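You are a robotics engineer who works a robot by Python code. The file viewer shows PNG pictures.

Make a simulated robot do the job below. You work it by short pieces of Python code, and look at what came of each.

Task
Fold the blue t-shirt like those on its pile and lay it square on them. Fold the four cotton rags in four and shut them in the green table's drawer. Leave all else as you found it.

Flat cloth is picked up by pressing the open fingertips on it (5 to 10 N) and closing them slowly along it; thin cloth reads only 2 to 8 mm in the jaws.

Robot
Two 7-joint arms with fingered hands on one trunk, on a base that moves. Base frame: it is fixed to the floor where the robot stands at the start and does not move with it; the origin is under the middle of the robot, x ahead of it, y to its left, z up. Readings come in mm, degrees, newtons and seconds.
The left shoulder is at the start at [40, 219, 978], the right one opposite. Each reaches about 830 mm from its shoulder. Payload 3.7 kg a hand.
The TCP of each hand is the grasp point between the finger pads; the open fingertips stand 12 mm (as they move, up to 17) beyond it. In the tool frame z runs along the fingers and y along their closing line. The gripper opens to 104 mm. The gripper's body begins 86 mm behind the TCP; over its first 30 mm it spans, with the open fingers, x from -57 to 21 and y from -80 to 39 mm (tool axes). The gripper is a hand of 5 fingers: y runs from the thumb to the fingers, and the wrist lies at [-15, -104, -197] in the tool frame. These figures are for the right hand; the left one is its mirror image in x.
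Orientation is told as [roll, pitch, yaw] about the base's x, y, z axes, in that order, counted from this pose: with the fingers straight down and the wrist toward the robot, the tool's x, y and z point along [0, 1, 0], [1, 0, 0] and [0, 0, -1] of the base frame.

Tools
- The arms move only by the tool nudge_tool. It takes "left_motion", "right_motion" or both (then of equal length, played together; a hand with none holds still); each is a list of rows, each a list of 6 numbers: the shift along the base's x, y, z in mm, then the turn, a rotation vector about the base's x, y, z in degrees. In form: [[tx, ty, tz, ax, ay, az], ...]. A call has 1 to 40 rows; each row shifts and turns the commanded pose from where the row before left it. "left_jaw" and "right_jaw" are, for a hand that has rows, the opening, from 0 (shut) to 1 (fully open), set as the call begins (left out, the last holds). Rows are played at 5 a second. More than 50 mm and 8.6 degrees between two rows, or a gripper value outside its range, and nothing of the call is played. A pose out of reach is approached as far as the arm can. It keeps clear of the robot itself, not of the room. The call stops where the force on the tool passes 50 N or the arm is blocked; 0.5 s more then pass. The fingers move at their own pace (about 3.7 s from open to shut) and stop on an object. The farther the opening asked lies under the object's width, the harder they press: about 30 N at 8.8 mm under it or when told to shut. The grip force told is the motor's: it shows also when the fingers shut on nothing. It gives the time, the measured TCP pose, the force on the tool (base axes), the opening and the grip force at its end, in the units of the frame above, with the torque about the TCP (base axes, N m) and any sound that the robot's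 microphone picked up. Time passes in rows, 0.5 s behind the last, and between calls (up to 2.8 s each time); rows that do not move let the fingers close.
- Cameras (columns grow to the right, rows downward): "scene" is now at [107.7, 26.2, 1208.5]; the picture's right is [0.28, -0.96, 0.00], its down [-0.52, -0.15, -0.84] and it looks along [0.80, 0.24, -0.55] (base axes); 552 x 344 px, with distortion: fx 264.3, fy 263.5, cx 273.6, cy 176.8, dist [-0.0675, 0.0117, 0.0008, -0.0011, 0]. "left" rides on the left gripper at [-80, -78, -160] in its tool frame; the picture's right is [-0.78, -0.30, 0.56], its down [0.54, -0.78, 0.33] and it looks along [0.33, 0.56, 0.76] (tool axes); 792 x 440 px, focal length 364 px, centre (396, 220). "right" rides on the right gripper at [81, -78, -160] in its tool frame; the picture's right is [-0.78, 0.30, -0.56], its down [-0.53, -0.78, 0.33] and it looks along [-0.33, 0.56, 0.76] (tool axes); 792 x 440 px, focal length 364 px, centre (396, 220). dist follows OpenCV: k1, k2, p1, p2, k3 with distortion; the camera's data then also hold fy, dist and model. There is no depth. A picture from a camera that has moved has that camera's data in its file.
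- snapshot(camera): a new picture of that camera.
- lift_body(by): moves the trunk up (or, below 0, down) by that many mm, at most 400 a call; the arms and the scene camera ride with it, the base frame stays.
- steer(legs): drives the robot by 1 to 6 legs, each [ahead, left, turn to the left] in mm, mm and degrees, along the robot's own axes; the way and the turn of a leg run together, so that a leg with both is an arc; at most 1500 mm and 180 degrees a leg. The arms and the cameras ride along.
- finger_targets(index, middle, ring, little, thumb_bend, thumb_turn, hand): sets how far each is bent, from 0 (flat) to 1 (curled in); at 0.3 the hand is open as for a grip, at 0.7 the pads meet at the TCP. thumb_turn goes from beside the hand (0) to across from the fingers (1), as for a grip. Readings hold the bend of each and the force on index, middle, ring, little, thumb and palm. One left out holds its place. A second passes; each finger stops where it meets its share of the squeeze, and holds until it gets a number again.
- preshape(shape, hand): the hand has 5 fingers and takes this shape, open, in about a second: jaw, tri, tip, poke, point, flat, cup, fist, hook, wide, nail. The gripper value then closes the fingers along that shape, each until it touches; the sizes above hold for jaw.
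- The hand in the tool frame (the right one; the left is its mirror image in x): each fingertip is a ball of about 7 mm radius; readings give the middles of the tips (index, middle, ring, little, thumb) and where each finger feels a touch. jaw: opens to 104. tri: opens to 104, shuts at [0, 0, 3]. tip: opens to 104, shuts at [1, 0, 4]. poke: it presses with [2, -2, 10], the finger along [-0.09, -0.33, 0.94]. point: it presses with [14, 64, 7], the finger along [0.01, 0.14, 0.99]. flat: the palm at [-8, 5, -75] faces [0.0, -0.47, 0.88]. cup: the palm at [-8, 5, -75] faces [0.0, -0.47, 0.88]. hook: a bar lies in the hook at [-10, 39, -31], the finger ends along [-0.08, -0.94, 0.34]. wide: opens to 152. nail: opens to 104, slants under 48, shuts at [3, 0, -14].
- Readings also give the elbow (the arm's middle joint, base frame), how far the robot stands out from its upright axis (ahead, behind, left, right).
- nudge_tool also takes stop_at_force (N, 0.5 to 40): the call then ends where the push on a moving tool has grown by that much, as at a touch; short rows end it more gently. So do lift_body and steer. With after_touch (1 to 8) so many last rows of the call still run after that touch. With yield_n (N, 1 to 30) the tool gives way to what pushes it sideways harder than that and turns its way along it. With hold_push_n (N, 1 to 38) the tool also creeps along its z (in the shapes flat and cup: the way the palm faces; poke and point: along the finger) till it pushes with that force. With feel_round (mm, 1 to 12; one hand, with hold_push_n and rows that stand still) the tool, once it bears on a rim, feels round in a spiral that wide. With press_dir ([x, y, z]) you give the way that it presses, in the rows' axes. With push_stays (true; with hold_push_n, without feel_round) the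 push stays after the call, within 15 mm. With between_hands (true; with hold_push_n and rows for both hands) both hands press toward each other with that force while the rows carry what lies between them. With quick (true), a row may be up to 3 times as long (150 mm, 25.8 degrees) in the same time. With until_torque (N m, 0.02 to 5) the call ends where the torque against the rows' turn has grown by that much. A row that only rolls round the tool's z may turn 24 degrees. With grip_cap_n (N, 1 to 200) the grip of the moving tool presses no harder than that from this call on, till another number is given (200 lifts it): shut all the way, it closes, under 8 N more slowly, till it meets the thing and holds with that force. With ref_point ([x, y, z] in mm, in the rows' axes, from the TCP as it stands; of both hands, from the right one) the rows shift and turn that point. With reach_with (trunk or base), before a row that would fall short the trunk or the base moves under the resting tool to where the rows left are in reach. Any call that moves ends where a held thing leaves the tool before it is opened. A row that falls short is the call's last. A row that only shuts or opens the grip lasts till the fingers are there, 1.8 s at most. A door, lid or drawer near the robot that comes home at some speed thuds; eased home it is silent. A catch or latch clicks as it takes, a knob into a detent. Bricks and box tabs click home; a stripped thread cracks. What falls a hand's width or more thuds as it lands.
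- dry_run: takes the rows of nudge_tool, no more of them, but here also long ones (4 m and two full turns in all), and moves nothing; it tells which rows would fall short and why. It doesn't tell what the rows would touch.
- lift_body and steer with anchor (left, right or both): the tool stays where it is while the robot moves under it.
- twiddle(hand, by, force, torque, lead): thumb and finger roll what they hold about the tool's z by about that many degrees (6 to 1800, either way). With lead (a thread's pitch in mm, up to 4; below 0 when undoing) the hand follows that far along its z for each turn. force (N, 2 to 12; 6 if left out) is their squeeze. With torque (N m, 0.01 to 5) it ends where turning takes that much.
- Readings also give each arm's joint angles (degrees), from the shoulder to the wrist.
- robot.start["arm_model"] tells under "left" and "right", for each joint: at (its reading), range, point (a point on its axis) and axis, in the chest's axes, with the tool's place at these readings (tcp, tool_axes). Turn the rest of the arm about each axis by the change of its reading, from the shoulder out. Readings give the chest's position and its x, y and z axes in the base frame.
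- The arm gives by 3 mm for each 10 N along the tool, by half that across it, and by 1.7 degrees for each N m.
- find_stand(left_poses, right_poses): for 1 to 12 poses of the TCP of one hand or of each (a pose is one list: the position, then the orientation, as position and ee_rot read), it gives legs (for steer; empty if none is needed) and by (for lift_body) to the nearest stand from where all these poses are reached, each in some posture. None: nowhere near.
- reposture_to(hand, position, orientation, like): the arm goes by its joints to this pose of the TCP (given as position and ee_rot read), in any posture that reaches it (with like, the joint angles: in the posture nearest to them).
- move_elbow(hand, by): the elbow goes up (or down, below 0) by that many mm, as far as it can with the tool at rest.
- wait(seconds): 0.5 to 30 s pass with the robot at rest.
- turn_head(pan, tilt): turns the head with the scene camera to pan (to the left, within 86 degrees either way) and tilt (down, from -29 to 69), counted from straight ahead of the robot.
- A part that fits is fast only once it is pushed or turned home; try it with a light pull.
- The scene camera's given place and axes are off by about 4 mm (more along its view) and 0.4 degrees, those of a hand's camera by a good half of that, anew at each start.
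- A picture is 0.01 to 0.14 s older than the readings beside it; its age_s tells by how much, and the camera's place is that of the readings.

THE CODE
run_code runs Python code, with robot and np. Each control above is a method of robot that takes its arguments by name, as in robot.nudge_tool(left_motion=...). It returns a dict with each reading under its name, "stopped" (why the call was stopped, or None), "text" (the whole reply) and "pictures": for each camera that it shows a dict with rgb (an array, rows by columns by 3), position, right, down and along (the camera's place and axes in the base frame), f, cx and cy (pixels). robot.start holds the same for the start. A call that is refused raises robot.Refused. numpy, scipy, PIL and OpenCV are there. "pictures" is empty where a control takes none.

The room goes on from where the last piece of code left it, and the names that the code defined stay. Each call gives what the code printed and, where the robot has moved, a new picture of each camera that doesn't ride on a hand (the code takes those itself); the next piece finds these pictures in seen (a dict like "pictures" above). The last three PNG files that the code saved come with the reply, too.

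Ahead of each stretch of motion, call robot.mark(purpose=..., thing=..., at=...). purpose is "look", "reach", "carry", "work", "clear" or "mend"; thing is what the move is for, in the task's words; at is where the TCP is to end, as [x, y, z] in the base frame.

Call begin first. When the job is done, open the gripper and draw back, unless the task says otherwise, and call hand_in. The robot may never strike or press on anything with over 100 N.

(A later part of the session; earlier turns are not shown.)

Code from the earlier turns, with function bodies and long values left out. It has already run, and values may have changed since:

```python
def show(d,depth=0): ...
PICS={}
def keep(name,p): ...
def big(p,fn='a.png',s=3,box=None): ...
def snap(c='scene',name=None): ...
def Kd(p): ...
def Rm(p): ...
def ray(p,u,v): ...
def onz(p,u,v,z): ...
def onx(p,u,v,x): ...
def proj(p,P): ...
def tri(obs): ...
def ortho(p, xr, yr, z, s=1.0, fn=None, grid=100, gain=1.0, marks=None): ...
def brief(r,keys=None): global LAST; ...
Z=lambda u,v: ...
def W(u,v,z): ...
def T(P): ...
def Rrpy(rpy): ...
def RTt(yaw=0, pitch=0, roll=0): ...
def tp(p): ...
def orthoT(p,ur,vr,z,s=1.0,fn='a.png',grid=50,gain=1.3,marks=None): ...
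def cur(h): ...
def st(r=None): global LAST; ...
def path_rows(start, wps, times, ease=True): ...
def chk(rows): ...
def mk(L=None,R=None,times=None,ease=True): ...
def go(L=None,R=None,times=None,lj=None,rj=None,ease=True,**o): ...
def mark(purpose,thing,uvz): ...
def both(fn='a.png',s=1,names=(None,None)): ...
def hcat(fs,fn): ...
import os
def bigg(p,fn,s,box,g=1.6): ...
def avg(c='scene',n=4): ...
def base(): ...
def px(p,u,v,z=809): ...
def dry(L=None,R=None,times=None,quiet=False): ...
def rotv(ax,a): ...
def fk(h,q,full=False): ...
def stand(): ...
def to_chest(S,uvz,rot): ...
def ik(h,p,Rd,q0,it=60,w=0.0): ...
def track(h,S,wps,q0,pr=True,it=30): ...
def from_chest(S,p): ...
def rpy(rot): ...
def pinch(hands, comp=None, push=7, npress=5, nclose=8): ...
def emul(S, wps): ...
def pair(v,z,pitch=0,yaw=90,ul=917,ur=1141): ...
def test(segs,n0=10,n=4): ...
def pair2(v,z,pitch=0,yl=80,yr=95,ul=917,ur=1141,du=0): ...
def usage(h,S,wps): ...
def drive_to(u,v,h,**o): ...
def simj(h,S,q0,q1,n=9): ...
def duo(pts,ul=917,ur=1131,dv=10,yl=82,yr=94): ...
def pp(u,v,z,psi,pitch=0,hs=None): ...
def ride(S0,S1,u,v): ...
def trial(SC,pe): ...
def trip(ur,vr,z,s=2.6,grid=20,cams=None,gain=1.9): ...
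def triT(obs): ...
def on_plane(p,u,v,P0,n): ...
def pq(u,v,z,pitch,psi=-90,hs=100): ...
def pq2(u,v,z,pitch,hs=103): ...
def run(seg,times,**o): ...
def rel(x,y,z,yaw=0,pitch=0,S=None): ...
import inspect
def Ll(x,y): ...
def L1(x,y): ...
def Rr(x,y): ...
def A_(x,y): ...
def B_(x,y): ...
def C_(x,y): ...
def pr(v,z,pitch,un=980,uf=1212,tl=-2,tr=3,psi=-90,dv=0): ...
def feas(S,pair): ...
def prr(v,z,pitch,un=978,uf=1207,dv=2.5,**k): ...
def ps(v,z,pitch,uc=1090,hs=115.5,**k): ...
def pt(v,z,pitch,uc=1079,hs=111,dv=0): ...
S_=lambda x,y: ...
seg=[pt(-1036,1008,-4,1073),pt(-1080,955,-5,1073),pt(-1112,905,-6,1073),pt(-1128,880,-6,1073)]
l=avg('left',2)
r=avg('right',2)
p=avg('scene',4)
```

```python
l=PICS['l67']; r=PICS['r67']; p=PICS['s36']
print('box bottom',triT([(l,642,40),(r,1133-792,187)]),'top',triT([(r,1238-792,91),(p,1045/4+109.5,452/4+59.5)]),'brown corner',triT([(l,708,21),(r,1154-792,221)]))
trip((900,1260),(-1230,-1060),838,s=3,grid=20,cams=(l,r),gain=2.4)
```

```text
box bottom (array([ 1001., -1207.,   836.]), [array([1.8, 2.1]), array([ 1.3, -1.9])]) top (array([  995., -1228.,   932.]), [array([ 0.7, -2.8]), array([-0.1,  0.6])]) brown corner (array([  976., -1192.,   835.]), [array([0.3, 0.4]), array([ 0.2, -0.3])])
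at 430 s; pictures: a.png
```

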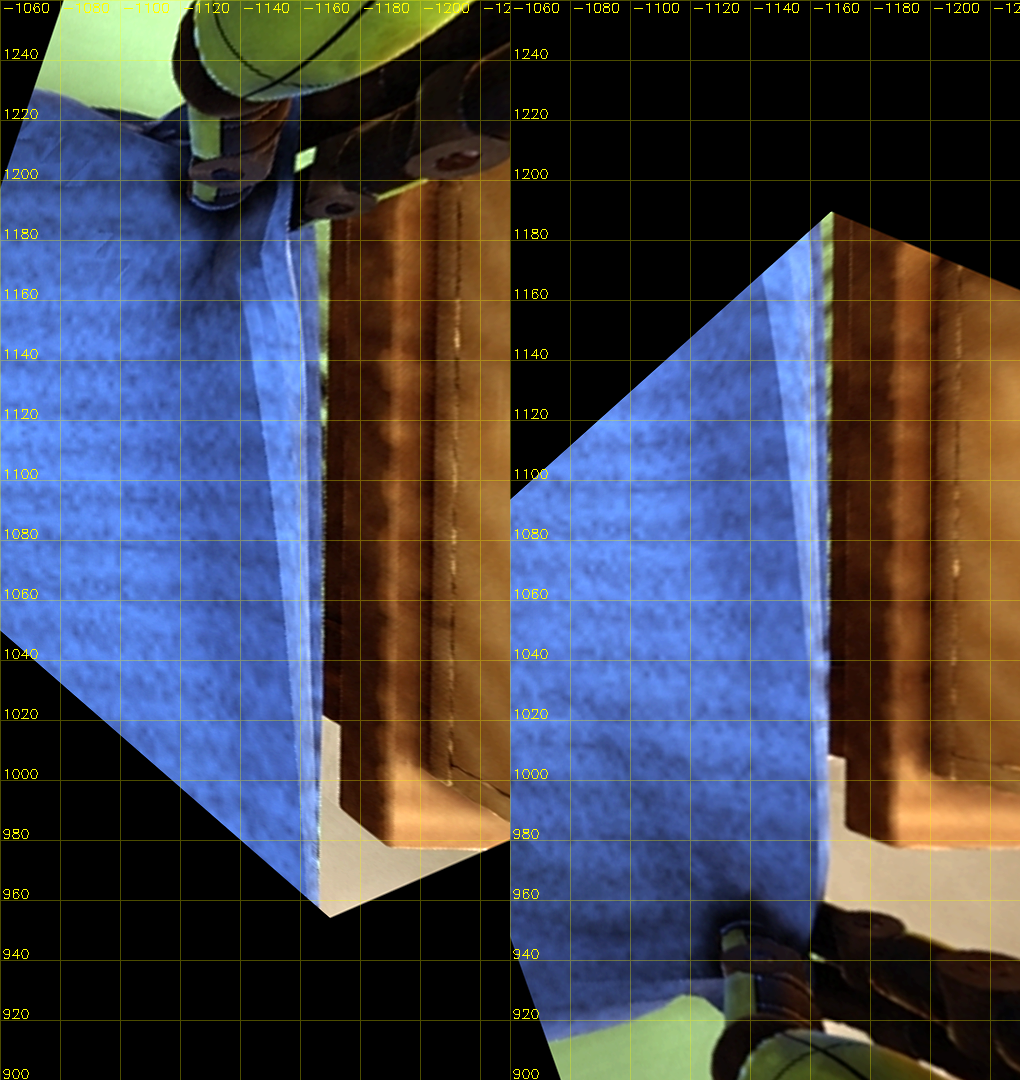

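```python
run([pt(-1141,876,-7,1074),pt(-1141,869,-7,1074)],[3,5])
mark('clear','blue t-shirt',(962,-1060,1000))
run([pt(-1141,871,-7,1074),pt(-1136,905,-6,1074),pt(-1090,975,-3,1074),pt(-1040,1010,0,1074)],[5,8,12,15],lj=0.24,rj=0.24)
l=avg('left',2); r=avg('right',2); p=avg('scene',4); PICS['s37']=p; PICS['l68']=l; PICS['r68']=r
bigg(p,'a.png',4,(110,80,450,320),1.9)
orthoT(p,(880,1300),(-1250,-700),855,2.4,'b.png',grid=50,gain=1.9)
both('c.png',1)
```

```text
{'left_motion': (6.7, 0.3), 'right_motion': (6.5, 0.3)} every row is in reach
t=432.2 stopped=None base(u,v,h)=[ 618. -721.],-51.6 chestz=1199.4
  left: [ 1185.2 -1141.2   869.4] rot [  0.4  -6.7 -92. ] F [-0.3, -0.4, 1.1] w 0.0 g 30.0 ff [0.1, 0.0, 0.0, 0.0, 0.0, 0.0] elbow [1079. -747. 1080.]
  right: [  963.3 -1140.7   869.3] rot [ -0.1  -6.9 -87.1] F [0.6, 0.7, 0.6] w 0.0 g 29.7 ff [0.0, 0.0, 0.0, 0.0, 0.1, 0.0] elbow [  680. -1121.  1140.]
  >> left joints allow a turn about the tool's z of: [20.0, -110.0]
  >> right joints allow a turn about the tool's z of: [60.0, -90.0]
{'left_motion': (23.6, 1.0), 'right_motion': (23.6, 1.0)} every row is in reach
t=436.4 stopped=None base(u,v,h)=[ 618. -721.],-51.6 chestz=1198.1
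  left: [ 1185.  -1040.2  1010. ] rot [ -0.1  -0.3 -91.9] F [0.1, -0.3, -0.5] w 23.6 g 0.1 ff [0.0, 0.0, 0.0, 0.0, 0.0, 0.1] elbow [1126. -657. 1143.]
  right: [  963.1 -1040.2  1009.3] rot [  0.1  -0.2 -86.8] F [0.5, 0.0, 0.2] w 26.8 g 0.0 ff [0.0, 0.0, 0.0, 0.1, 0.0, 0.0] elbow [  702. -1107.  1219.]
  >> left joints allow a turn about the tool's z of: [60.0, -160.0]
  >> right joints allow a turn about the tool's z of: [60.0, -210.0]
at 436 s; pictures: scene, a.png, b.png, c.png
```

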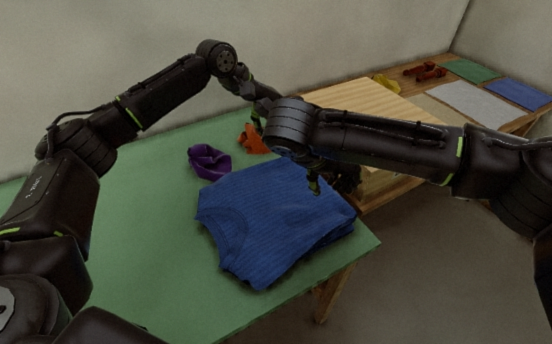

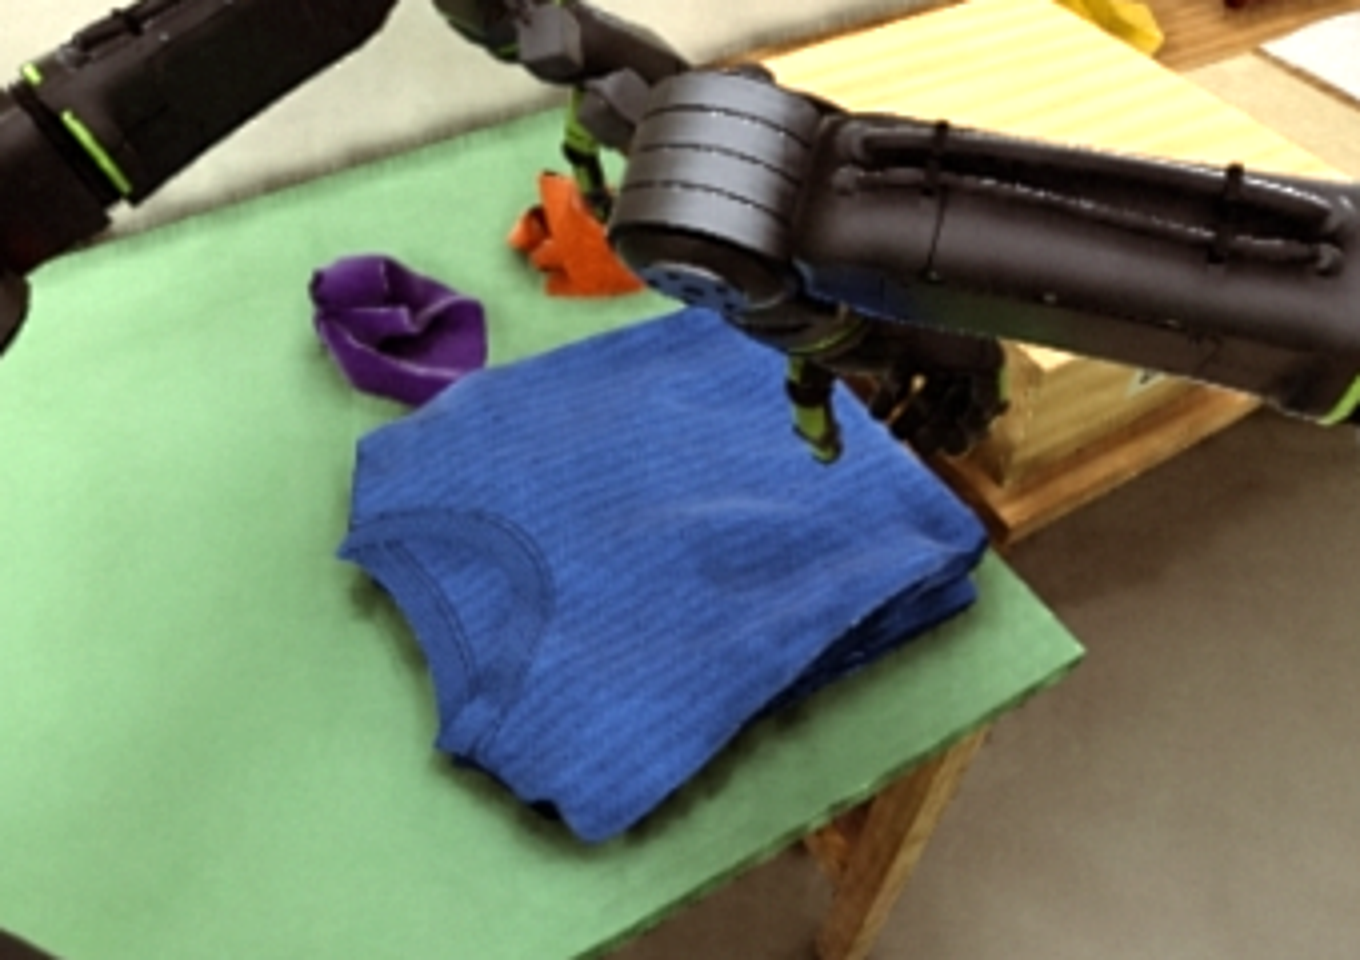

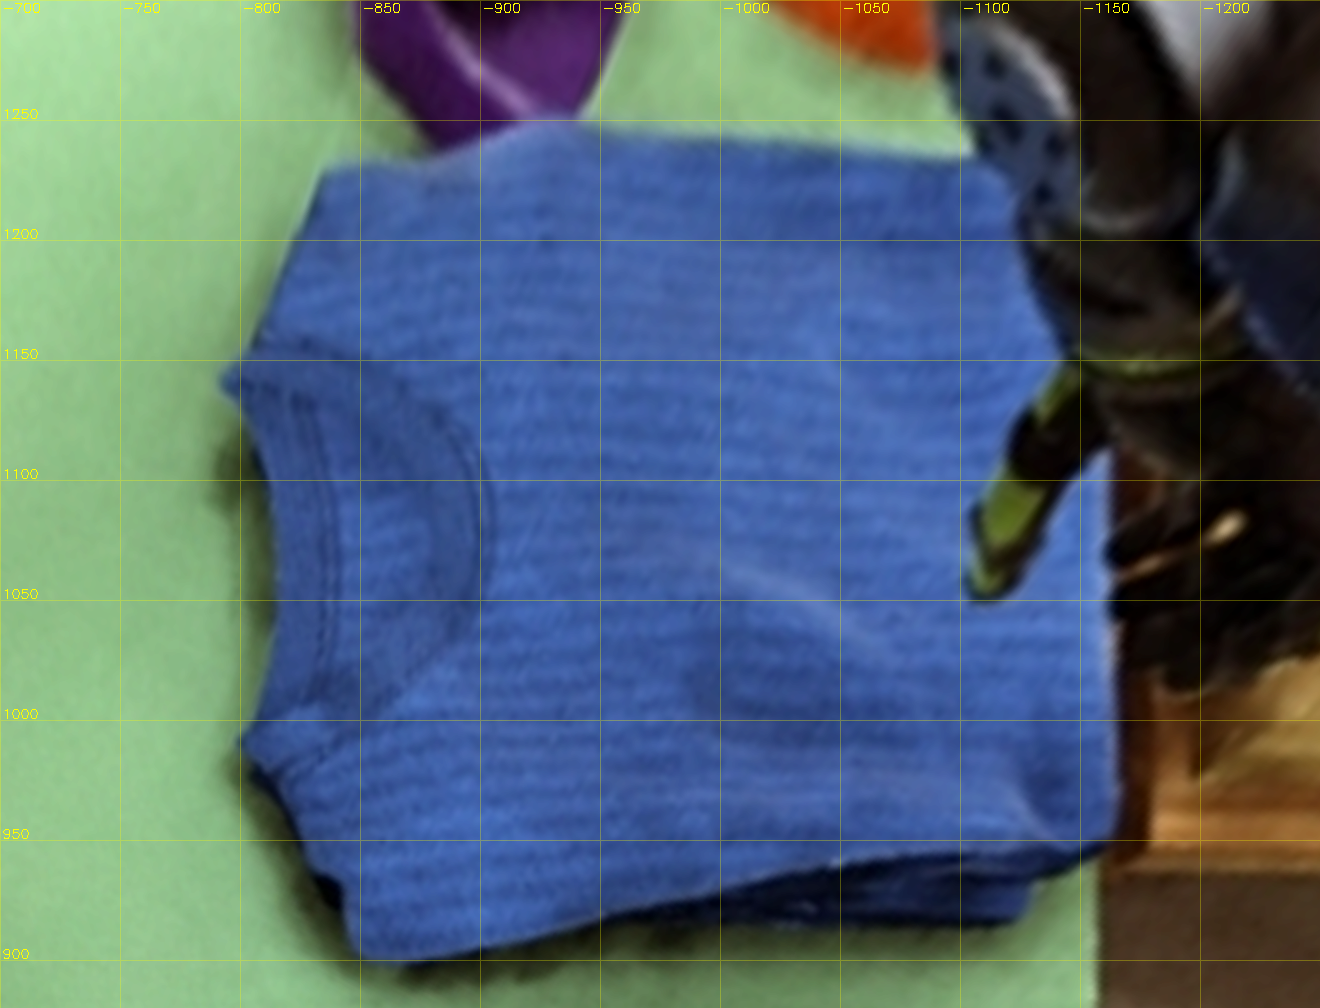

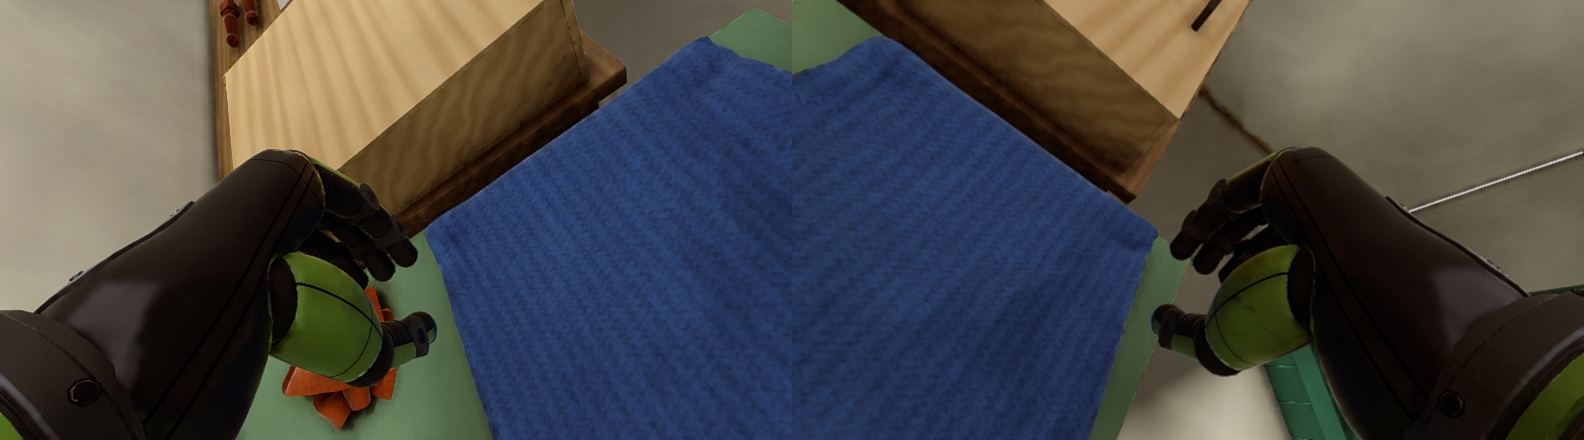

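```python
L=[rel(480,255,1035,-18),rel(400,250,1050,0,5)]
R=[rel(410,-80,1035,-16,2),rel(380,-255,1060,0,6)]
d=dry(L,R,[6,12]); assert 'every row is in reach' in d['text']
mark('reach','blue t-shirt: overhanging near shoulder',(950,-1180,1060))
go(L,R,[6,12])
print(LAST['left_joint angles'],LAST['right_joint angles'])
drive_to(570,-925,0)
st(robot.turn_head(pan=-5,tilt=50))
l=avg('left',2); r=avg('right',2); p=avg('scene',6); PICS['s38']=p; PICS['l69']=l; PICS['r69']=r
bigg(p,'a.png',6,(160,90,400,260),1.9)
orthoT(p,(880,1300),(-1250,-700),855,2.4,'b.png',grid=50,gain=1.9)
both('c.png',1)
```

```text
{'left_motion': (23.1, 3.7), 'right_motion': (31.5, 3.2)} every row is in reach
t=439.8 stopped=None base(u,v,h)=[ 618. -721.],-51.6 chestz=1198.5
  left: [1067.  -880.5 1050.5] rot [  0.    4.9 -51.7] F [0.1, -0.5, -0.5] w 23.6 g 0.1 ff [0.1, 0.0, 0.0, 0.0, 0.0, 0.0] elbow [1122. -539. 1172.]
  right: [  658.6 -1178.6  1060.4] rot [  0.    6.  -51.8] F [0.3, 0.0, 0.2] w 26.8 g 0.0 ff [0.0, 0.1, 0.0, 0.1, 0.0, 0.0] elbow [  306. -1158.  1229.]
  >> left joints allow a turn about the tool's z of: [220.0, -130.0]
  >> right joints allow a turn about the tool's z of: [130.0, -220.0]
[73.5, 68.4, -57.8, 132.2, 68.6, -90.4, 58.8] [106.0, 73.0, -91.0, 134.8, 75.9, -82.3, 63.0]
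leg [  47.  -211.2   51.6]
t=442.8 stopped=None base(u,v,h)=[ 575. -923.],2.2 chestz=1198.4
  left: [ 968.9 -658.  1050.6] rot [-0.1  4.9  2. ] F [0.0, -0.1, -0.6] w 23.6 g 0.1 ff [0.0, 0.0, 0.0, 0.1, 0.1, 0.0] elbow [ 727. -411. 1172.]
  right: [  966.4 -1162.9  1060.2] rot [-0.   6.   1.9] F [0.0, 0.1, 0.2] w 26.8 g 0.0 ff [0.0, 0.0, 0.1, 0.0, 0.0, 0.1] elbow [  741. -1436.  1229.]
t=444.1 stopped=None base(u,v,h)=[ 575. -923.],2.2 chestz=1198.4
  left: [ 969.3 -659.  1050.4] rot [-0.1  4.9  2. ] F [0.2, 0.0, -0.1] w 23.6 g 0.2 ff [0.1, 0.1, 0.1, 0.0, 0.1, 0.1] elbow [ 727. -411. 1172.]
  right: [  967.  -1163.5  1059.9] rot [-0.   6.1  1.9] F [0.4, 0.2, 0.2] w 26.8 g 0.1 ff [0.1, 0.2, 0.0, 0.0, 0.0, 0.0] elbow [  742. -1436.  1229.]
at 444 s; pictures: scene, a.png, b.png, c.png
```

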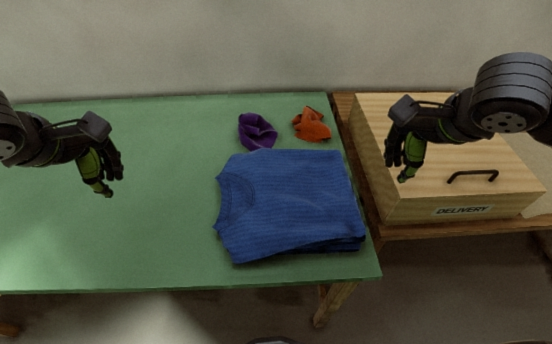

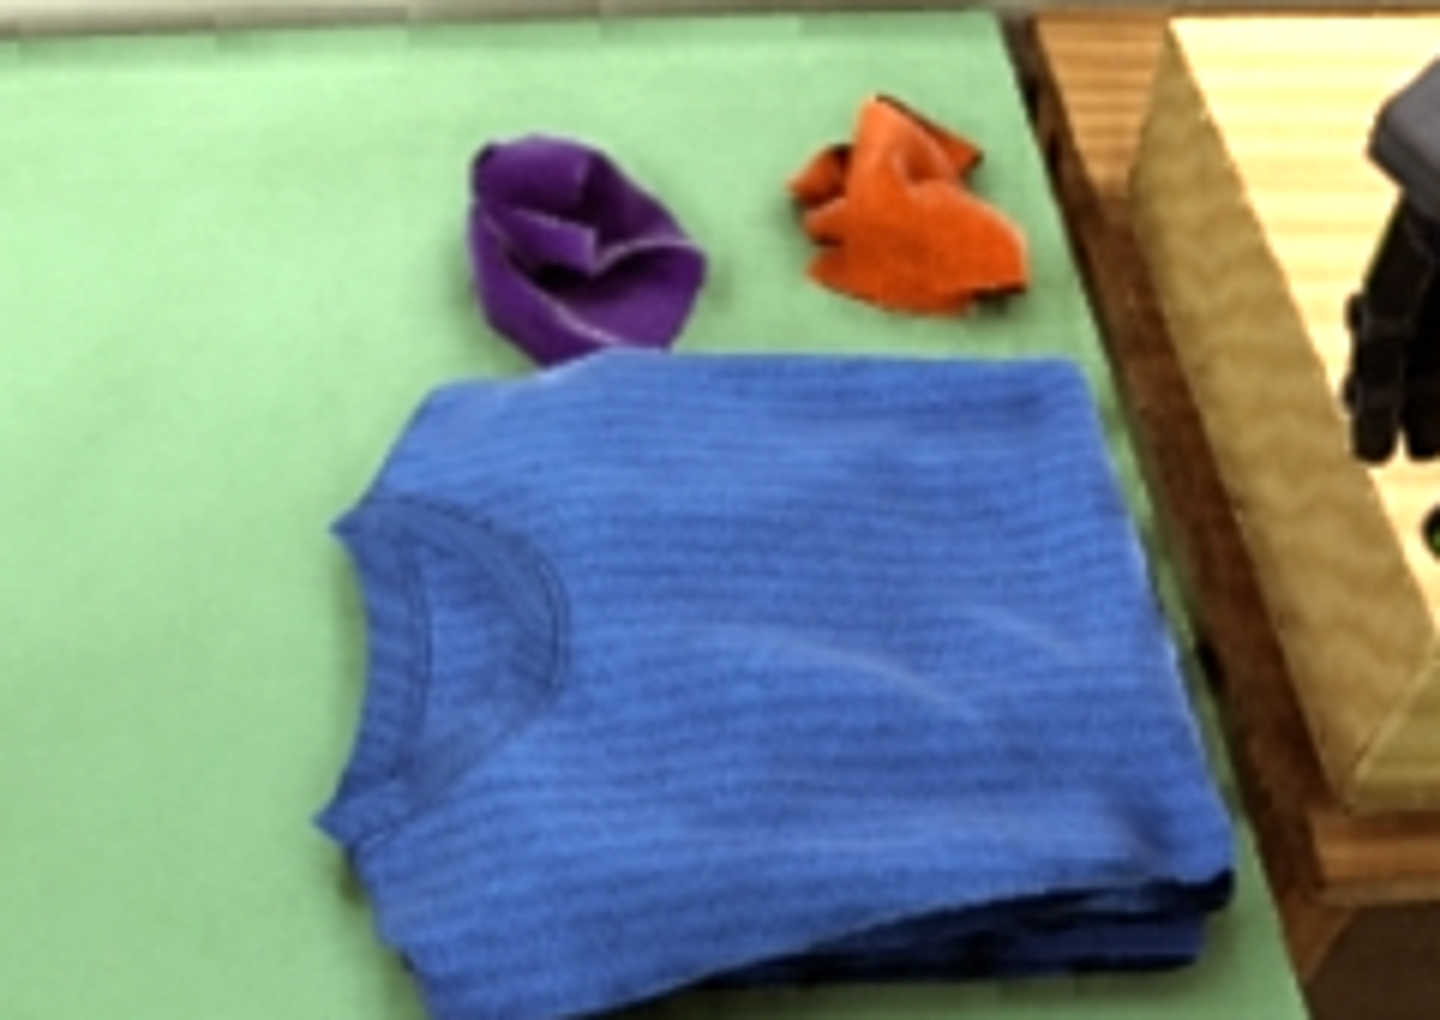

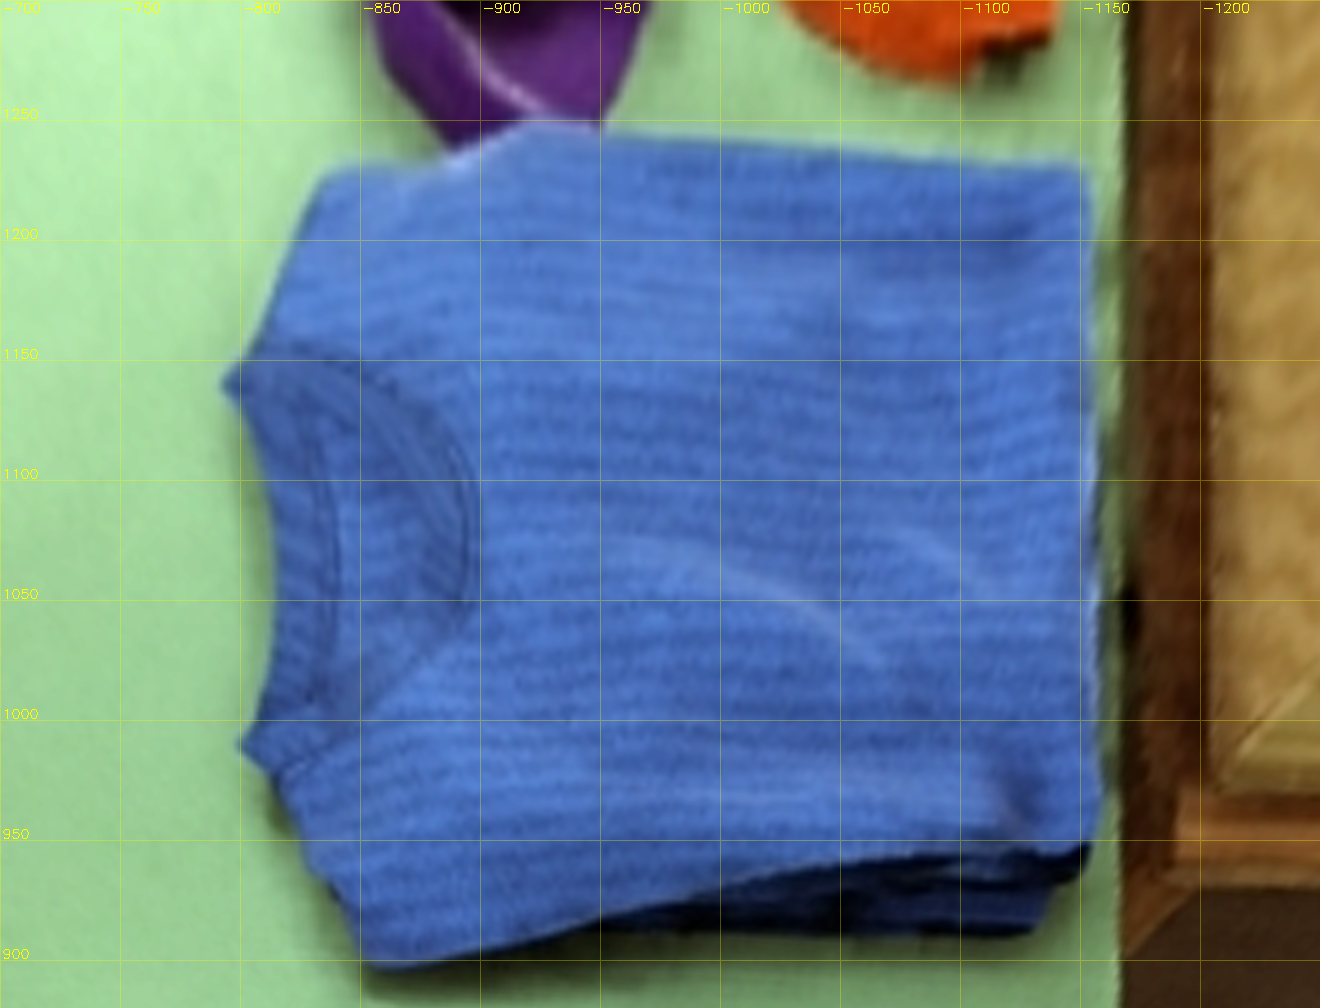

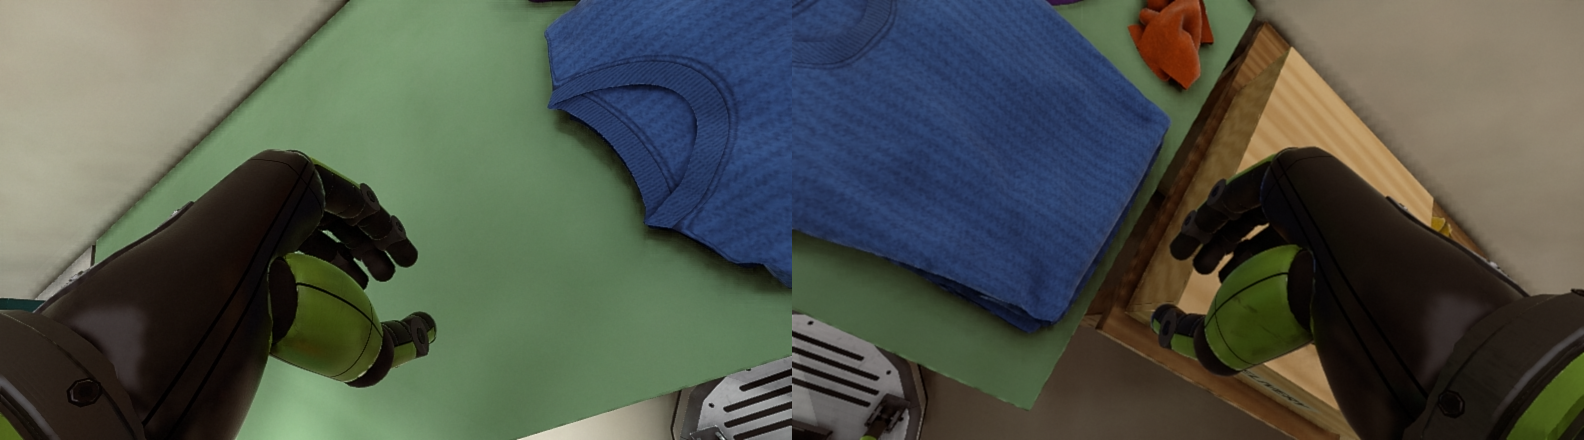

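```python
p=PICS['s38']; p7=PICS['s37']; l=PICS['l69']; r=PICS['r69']
A_=lambda x,y:(p,x/6+159.5,y/6+89.5); B_=lambda x,y:(p7,x/4+109.5,y/4+79.5)
for n,o in dict(far_sh=[A_(438,388),B_(358,440),(l,546,32)],far_tip=[A_(331,528),B_(336,555),(l,548,106)],near_tip=[A_(313,822),B_(435,745),(l,646,223)],
  far_right=[A_(1085,368),(r,1168-792,122)],near_right=[A_(1228,868),(r,1064-792,316),B_(988,540)],hump=[A_(610,348),B_(480,372)],near_sh=[(p,232.5,262),B_(585,841)],notch=[A_(405,955),B_(553,800),(l,762,266)],pile_nr=[A_(1195,962),B_(972,600),(r,1032-792,333)]).items(): print(n,triT(o))
bigg(p,'a.png',9,(205,200,375,285),2.4)
bigg(l,'b.png',5,(520,0,792,300),2.4)
```

```text
far_sh (array([1221., -836.,  860.]), [array([-0.4,  0.4]), array([1. , 0.6]), array([-2.2, -2.4])])
far_tip (array([1136., -793.,  860.]), [array([-0.4, -0. ]), array([0.9, 0.4]), array([-1.3, -0.9])])
near_tip (array([ 986., -799.,  862.]), [array([-0.5, -0.2]), array([0.4, 1. ]), array([ 0.3, -2.6])])
far_right (array([ 1194., -1142.,   888.]), [array([-0.3, -0.6]), array([-0.4,  1.6])])
near_right (array([  952., -1159.,   851.]), [array([ 1.8, -0.1]), array([-2.2,  2.6]), array([-1.9, -0.3])])
hump (array([1201., -922.,  903.]), [array([ 0. , -0.2]), array([0. , 0.2])])
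near_sh (array([ 908., -849.,  838.]), [array([ 0.1, -0.7]), array([0.2, 0.7])])
notch (array([ 924., -839.,  870.]), [array([-0.6,  0.2]), array([-0.3,  1.2]), array([ 2.5, -4.8])])
pile_nr (array([  932., -1147.,   812.]), [array([ 0.2, -0.5]), array([0.3, 0.5]), array([-0.2, -0.9])])
at 444 s; pictures: a.png, b.png
```

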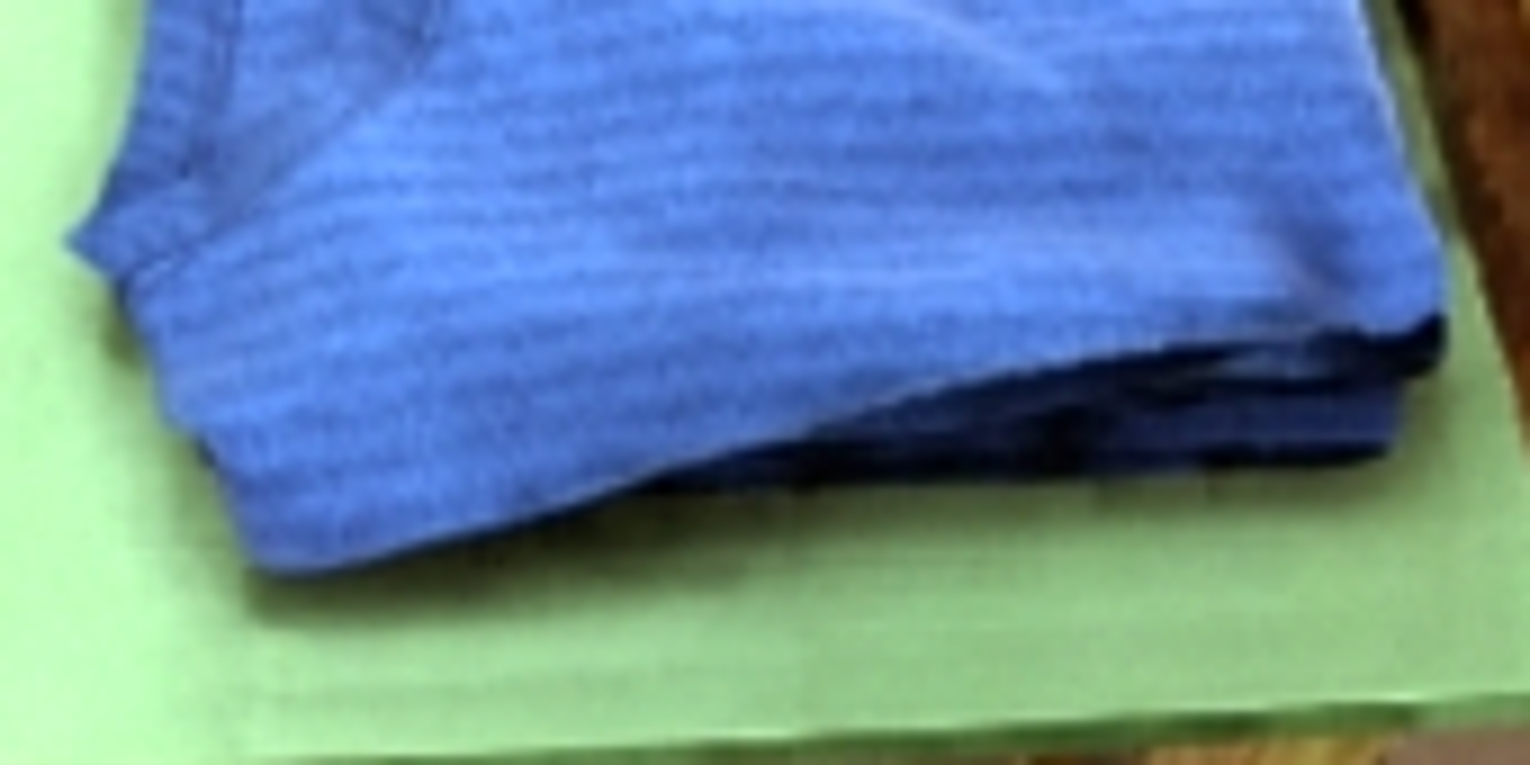

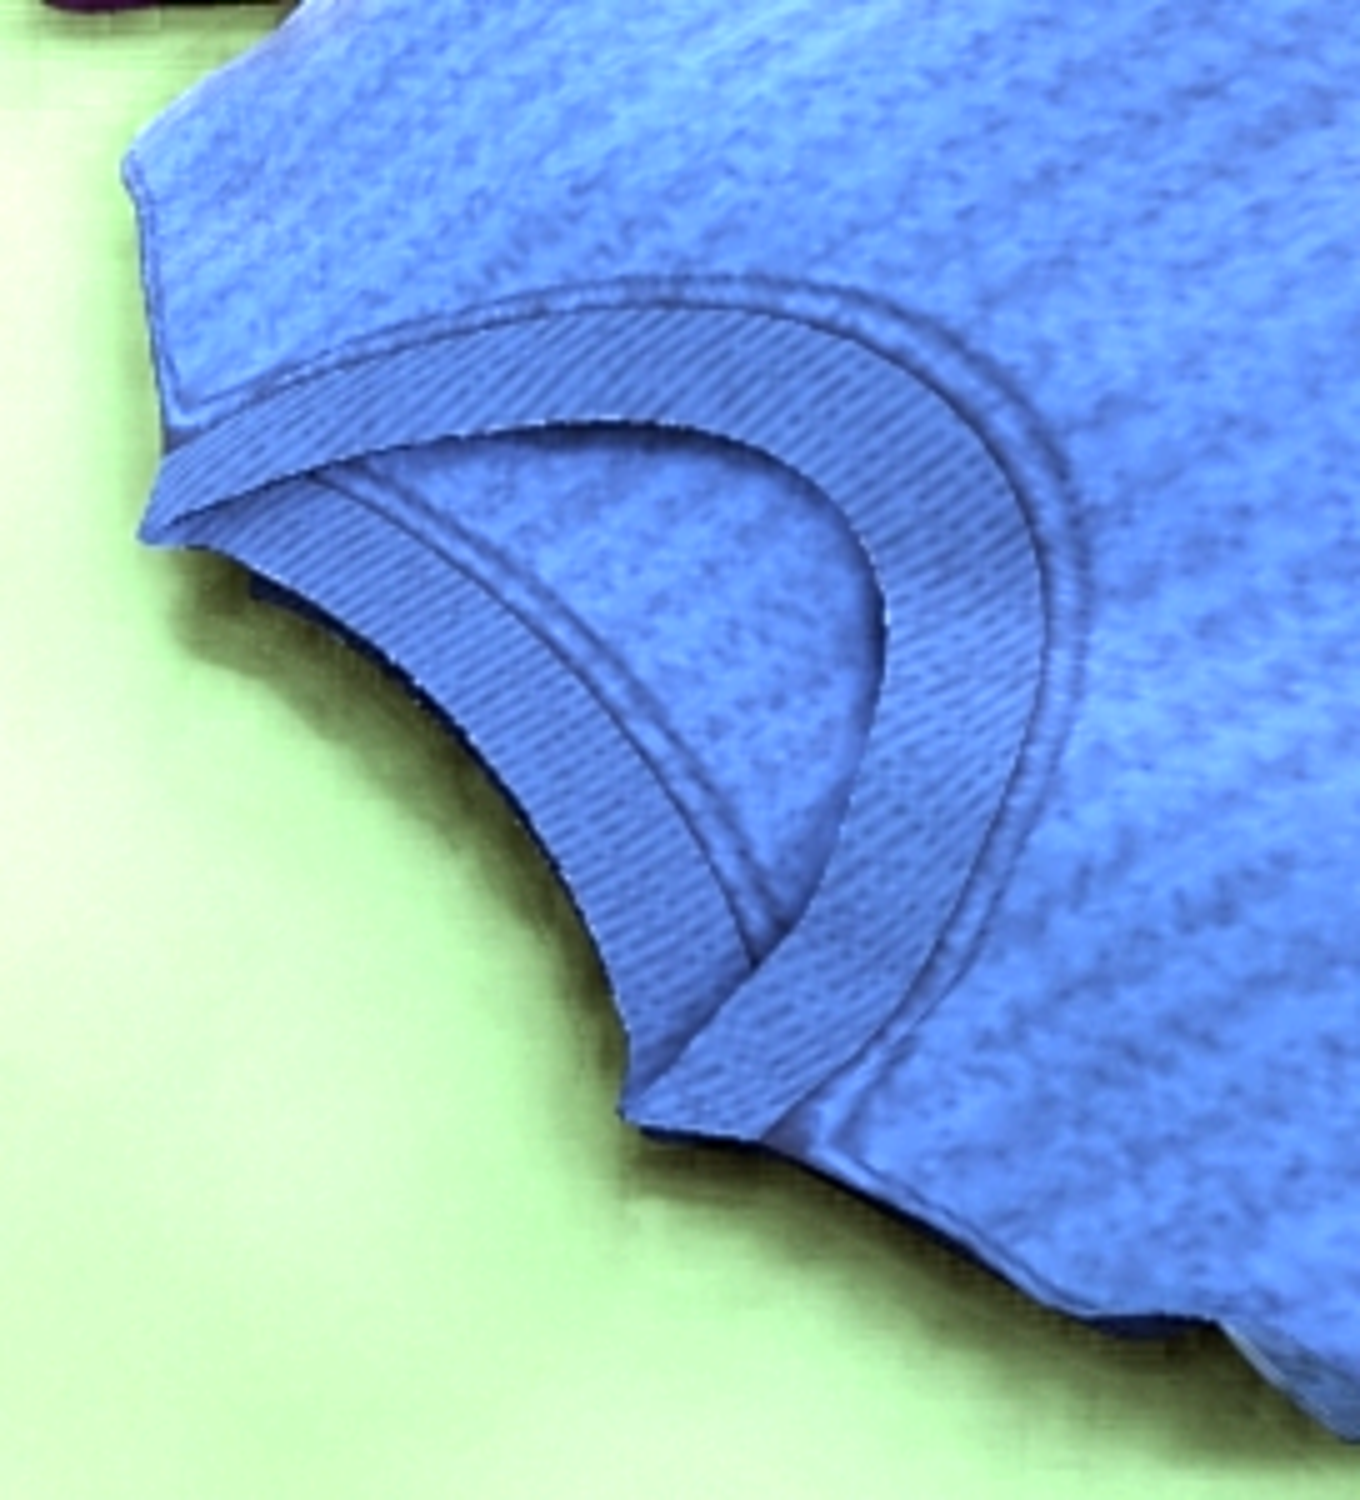

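```python
import cv2
def sweep(pa,pb,ur,vr,zs,s=1.0,win=21):
    best=None
    for z in zs:
        ims=[];ms=[]
        for q in (pa,pb):
            o=ortho(tp(q),ur,vr,z,s).astype(np.float32); g=o.sum(2); m=(g>5)&(o[...,2]>1.3*o[...,0])
            g=np.log(g+10); g=cv2.GaussianBlur(g,(0,0),0.9)-cv2.GaussianBlur(g,(0,0),5); g=np.clip(g,-0.06,0.06)*m; ims.append(g); ms.append(m.astype(np.float32))
        bl=lambda x:cv2.blur(x,(win,win))
        n=bl(ims[0]*ims[1])/np.sqrt(bl(ims[0]**2)*bl(ims[1]**2)+1e-9); n[bl(ms[0]*ms[1])<0.8]=-1
        if best is None: best=n.copy(); Zb=np.full(n.shape,z,float)
        else: k=n>best; best[k]=n[k]; Zb[k]=z
    return Zb,best
ur=(900,1240); vr=(-1180,-780)
for a,b in (('l68','r68'),('r68','r69'),('l68','r69'),('l69','r69')):
    Zb,n=sweep(PICS[a],PICS[b],ur,vr,np.arange(835,925,1.5),1.0,25)
    print(a,b,'   v:',list(range(-820,-1160,-40)))
    for u in range(1200,920,-30):
        print(u,' '.join(f"{Zb[ur[1]-u,vr[1]-v]:5.0f}" if n[ur[1]-u,vr[1]-v]>0.45 else '    .' for v in range(-820,-1160,-40)))
```

```text
l68 r68    v: [-820, -860, -900, -940, -980, -1020, -1060, -1100, -1140]
1200     .     .     .     .     .     .     .   854   868
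1170     .     .     .     .     .     .   898   850   865
1140     .     .     .     .     .     .   898   842   865
1110     .     .     .     .   847   895   894   842   864
1080     .     .     .   841   895   894   895   901   862
1050     .     .     .     .   901   898   900   858   866
1020     .     .     .     .     .   907   908   914   866
990     .     .     .     .     .     .   907   910   868
960     .     .     .     .     .     .     .   864     .
930     .     .     .     .     .     .     .     .     .
r68 r69    v: [-820, -860, -900, -940, -980, -1020, -1060, -1100, -1140]
1200     .     .     .     .     .     .     .   878     .
1170     .     .     .     .     .     .   871   870   872
1140     .     .     .     .     .   876   866   870   871
1110     .     .     .     .   878   870   864   862   835
1080     .     .     .   841   872   866   864   864   872
1050     .     .     .   878   904   896   866   870   835
1020     .     .     .     .   878   877   872   877   835
990     .     .     .     .   874   870   870   870   835
960     .     .     .     .   878   900   848   874     .
930     .     .     .     .     .     .     .     .     .
l68 r69    v: [-820, -860, -900, -940, -980, -1020, -1060, -1100, -1140]
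1200     .     .     .     .   890   888   862   836     .
1170     .     .     .     .   886   883   883   883     .
1140     .     .     .     .   888   886   856   902   872
1110     .     .     .   841   888   882   896   854   868
1080     .     .     .   883   882   916   895   896   868
1050     .     .     .     .   902   896   913   844   868
1020     .     .     .     .     .   868   844   892   871
990     .     .     .     .     .     .   844   846   872
960     .     .     .     .     .     .     .     .     .
930     .     .     .     .     .     .     .     .     .
l69 r69    v: [-820, -860, -900, -940, -980, -1020, -1060, -1100, -1140]
1200     .     .     .     .     .     .     .     .     .
1170     .     .   835     .     .     .     .     .     .
1140     .     .   844     .     .     .     .     .     .
1110     .     .     .     .     .     .     .     .     .
1080     .     .     .     .     .     .     .     .     .
1050     .     .     .     .     .     .     .     .     .
1020     .     .     .     .     .     .     .     .     .
990     .     .     .     .     .     .     .     .     .
960     .     .     .     .     .     .     .     .     .
930     .     .     .     .     .     .     .     .     .
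at 444 s; pictures: none, as the robot has not moved
```

```python
for pit in (0,-6):
    R=[((900,-1000,1010),RTt(0,4)),((868,-880,900),RTt(0,pit)),((874,-868,836),RTt(0,pit)),((889,-868,838),RTt(0,pit)),((922,-868,860),RTt(0,pit))]
    d=dry(None,R,[6,12,16,18,22])
qr=np.array(LAST['right_joint angles']); _=track('right',stand(),R,qr)
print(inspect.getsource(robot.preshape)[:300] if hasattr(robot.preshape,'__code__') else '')
```

```text
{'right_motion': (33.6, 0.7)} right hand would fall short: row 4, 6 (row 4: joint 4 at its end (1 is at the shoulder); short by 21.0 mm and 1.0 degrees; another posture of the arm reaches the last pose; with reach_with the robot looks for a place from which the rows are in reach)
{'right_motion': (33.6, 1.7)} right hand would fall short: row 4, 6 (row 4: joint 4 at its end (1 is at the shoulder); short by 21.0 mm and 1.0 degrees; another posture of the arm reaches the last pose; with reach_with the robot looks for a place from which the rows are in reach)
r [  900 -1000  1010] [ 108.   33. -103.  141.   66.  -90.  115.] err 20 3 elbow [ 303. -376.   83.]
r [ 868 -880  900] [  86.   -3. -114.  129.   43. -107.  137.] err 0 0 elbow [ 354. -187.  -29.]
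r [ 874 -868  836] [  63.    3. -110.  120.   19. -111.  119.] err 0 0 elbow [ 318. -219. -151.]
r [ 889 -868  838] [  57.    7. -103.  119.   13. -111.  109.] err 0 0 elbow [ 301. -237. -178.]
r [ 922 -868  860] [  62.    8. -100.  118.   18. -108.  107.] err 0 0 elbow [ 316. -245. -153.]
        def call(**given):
at 444 s; pictures: scene
```

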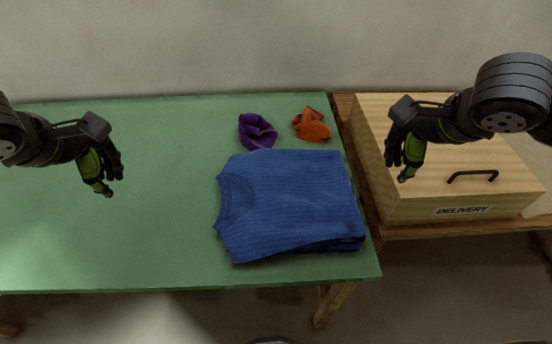

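```python
R=[((975,-1030,1030),RTt(4,6)),((940,-910,965),RTt(6,4)),((880,-872,905),RTt(6,0)),((872,-868,875),RTt(6,-2))]
t=[5,10,14,16]
d=dry(None,R,t); assert 'every row is in reach' in d['text']
mark('reach','blue t-shirt: overhanging near shoulder',(872,-868,836))
go(None,R,t,rj=0.05)
r=avg('right',3); PICS['r70']=r
bigg(r,'a.png',2,(0,0,792,440),2.4)
orthoT(r,(860,1010),(-980,-780),845,5,'b.png',grid=20,gain=2.4)
```

```text
{'right_motion': (31.0, 1.0)} every row is in reach
t=448.3 stopped=None base(u,v,h)=[ 575. -923.],2.2 chestz=1198.6
  left: [ 969.5 -657.6 1050.4] rot [-0.1  4.9  2. ] F [-0.2, 0.5, -0.2] w 23.6 g 0.0 ff [0.0, 0.0, 0.0, 0.0, 0.0, 0.0] elbow [ 728. -411. 1172.]
  right: [ 872.3 -867.9  875.2] rot [-0.2 -1.9  6. ] F [0.1, 0.2, 0.4] w 4.8 g 0.2 ff [0.0, 0.0, 0.0, 0.0, 0.1, 0.0] elbow [  935. -1121.  1145.]
  >> right joints allow a turn about the tool's z of: [50.0, -190.0]
at 448 s; pictures: scene, a.png, b.png
```

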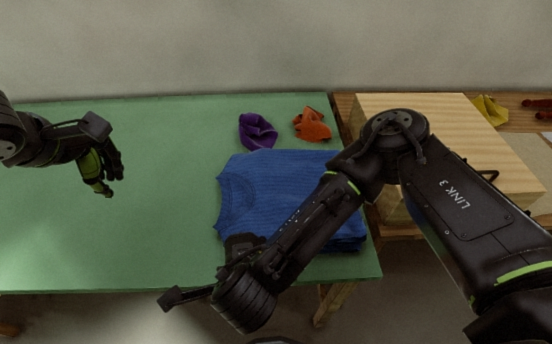

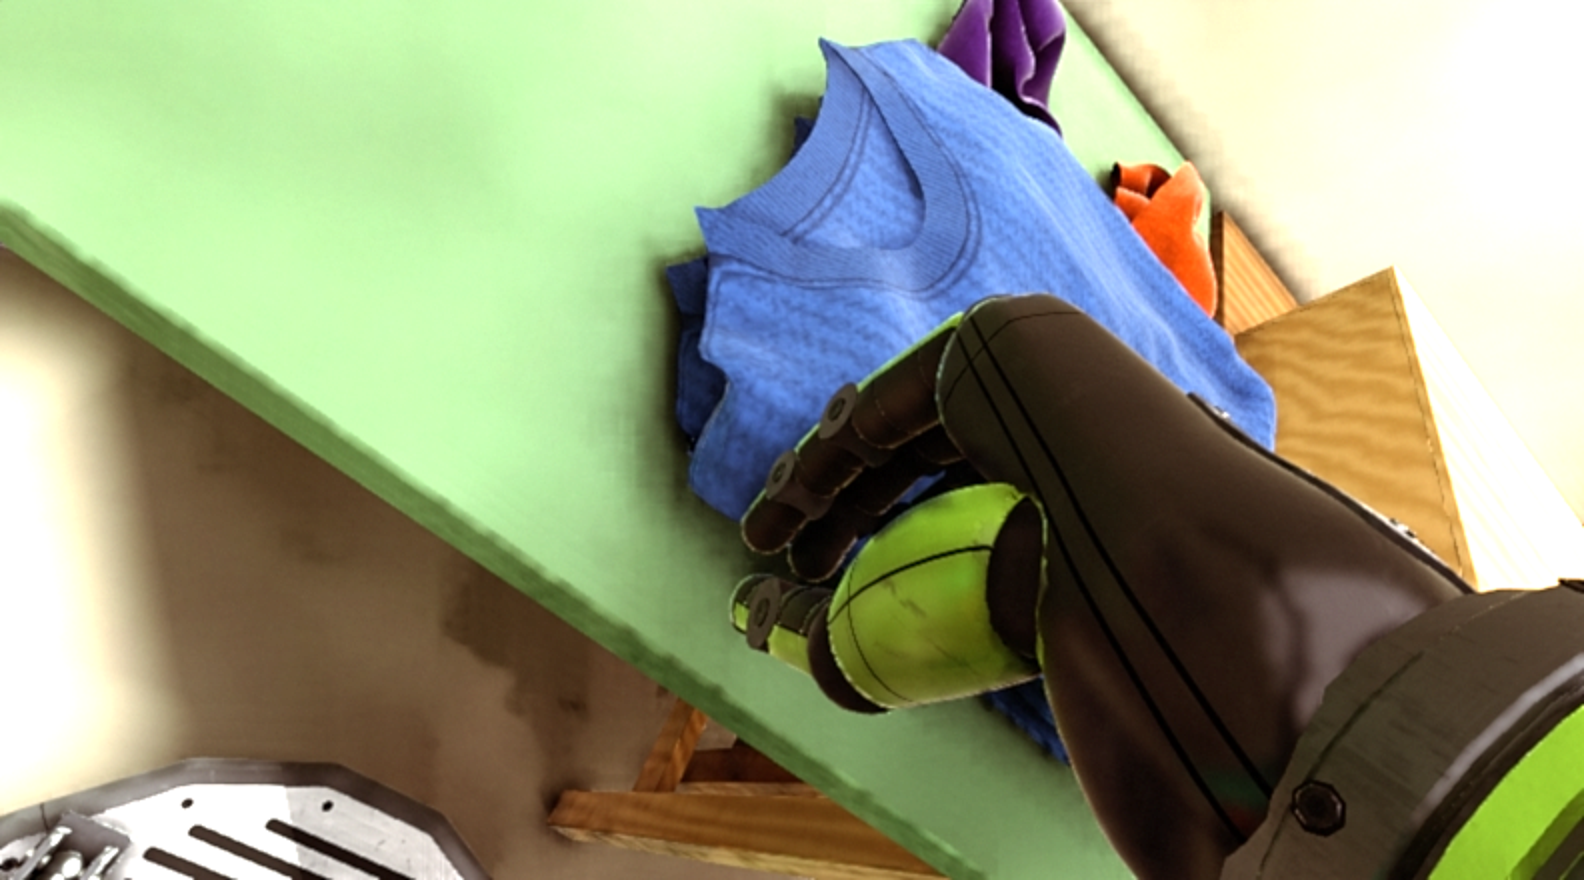

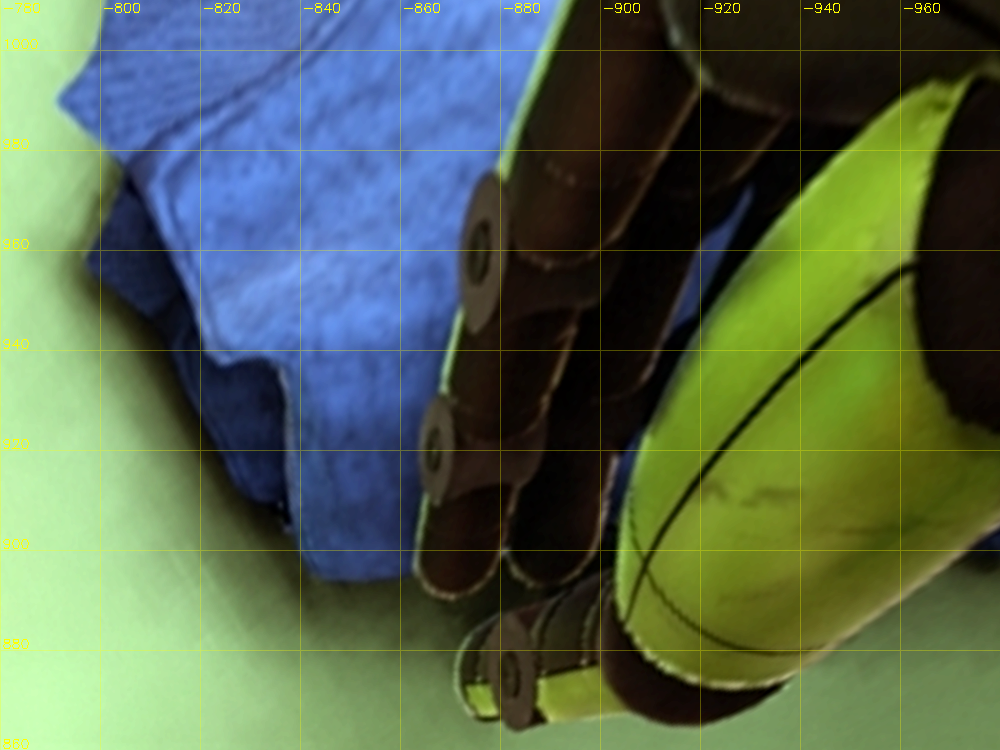

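```python
S4=(400,-860,0,1196)
R=[((872,-866,875),RTt(6,-2)),((865,-866,865),RTt(3,-30)),((885,-864,838),RTt(0,-52)),((913,-864,836),RTt(0,-52)),((945,-864,870),RTt(0,-48))]
qr=np.array(LAST['right_joint angles']); _=track('right',S4,R,qr)
d=dry(None,emul(S4,R),[8,14,19,23,27])
```

```text
r [ 872 -866  875] [ 73.  22. -95. 107.  32. -79.  87.] err 0 0 elbow [ 326. -321.  -89.]
r [ 865 -866  865] [ 41.  22. -82. 113. -23. -85.  82.] err 0 0 elbow [ 237. -321. -226.]
r [ 885 -864  838] [ 20.  16. -70.  96. -66. -68.  92.] err 0 0 elbow [ 150. -287. -290.]
r [ 913 -864  836] [ 18.  12. -63.  91. -68. -61.  91.] err 0 0 elbow [ 144. -270. -295.]
r [ 945 -864  870] [ 21.  11. -57.  94. -56. -59.  79.] err 0 0 elbow [ 164. -261. -289.]
{'right_motion': (35.7, 4.7)} every row is in reach
at 448 s; pictures: scene
```

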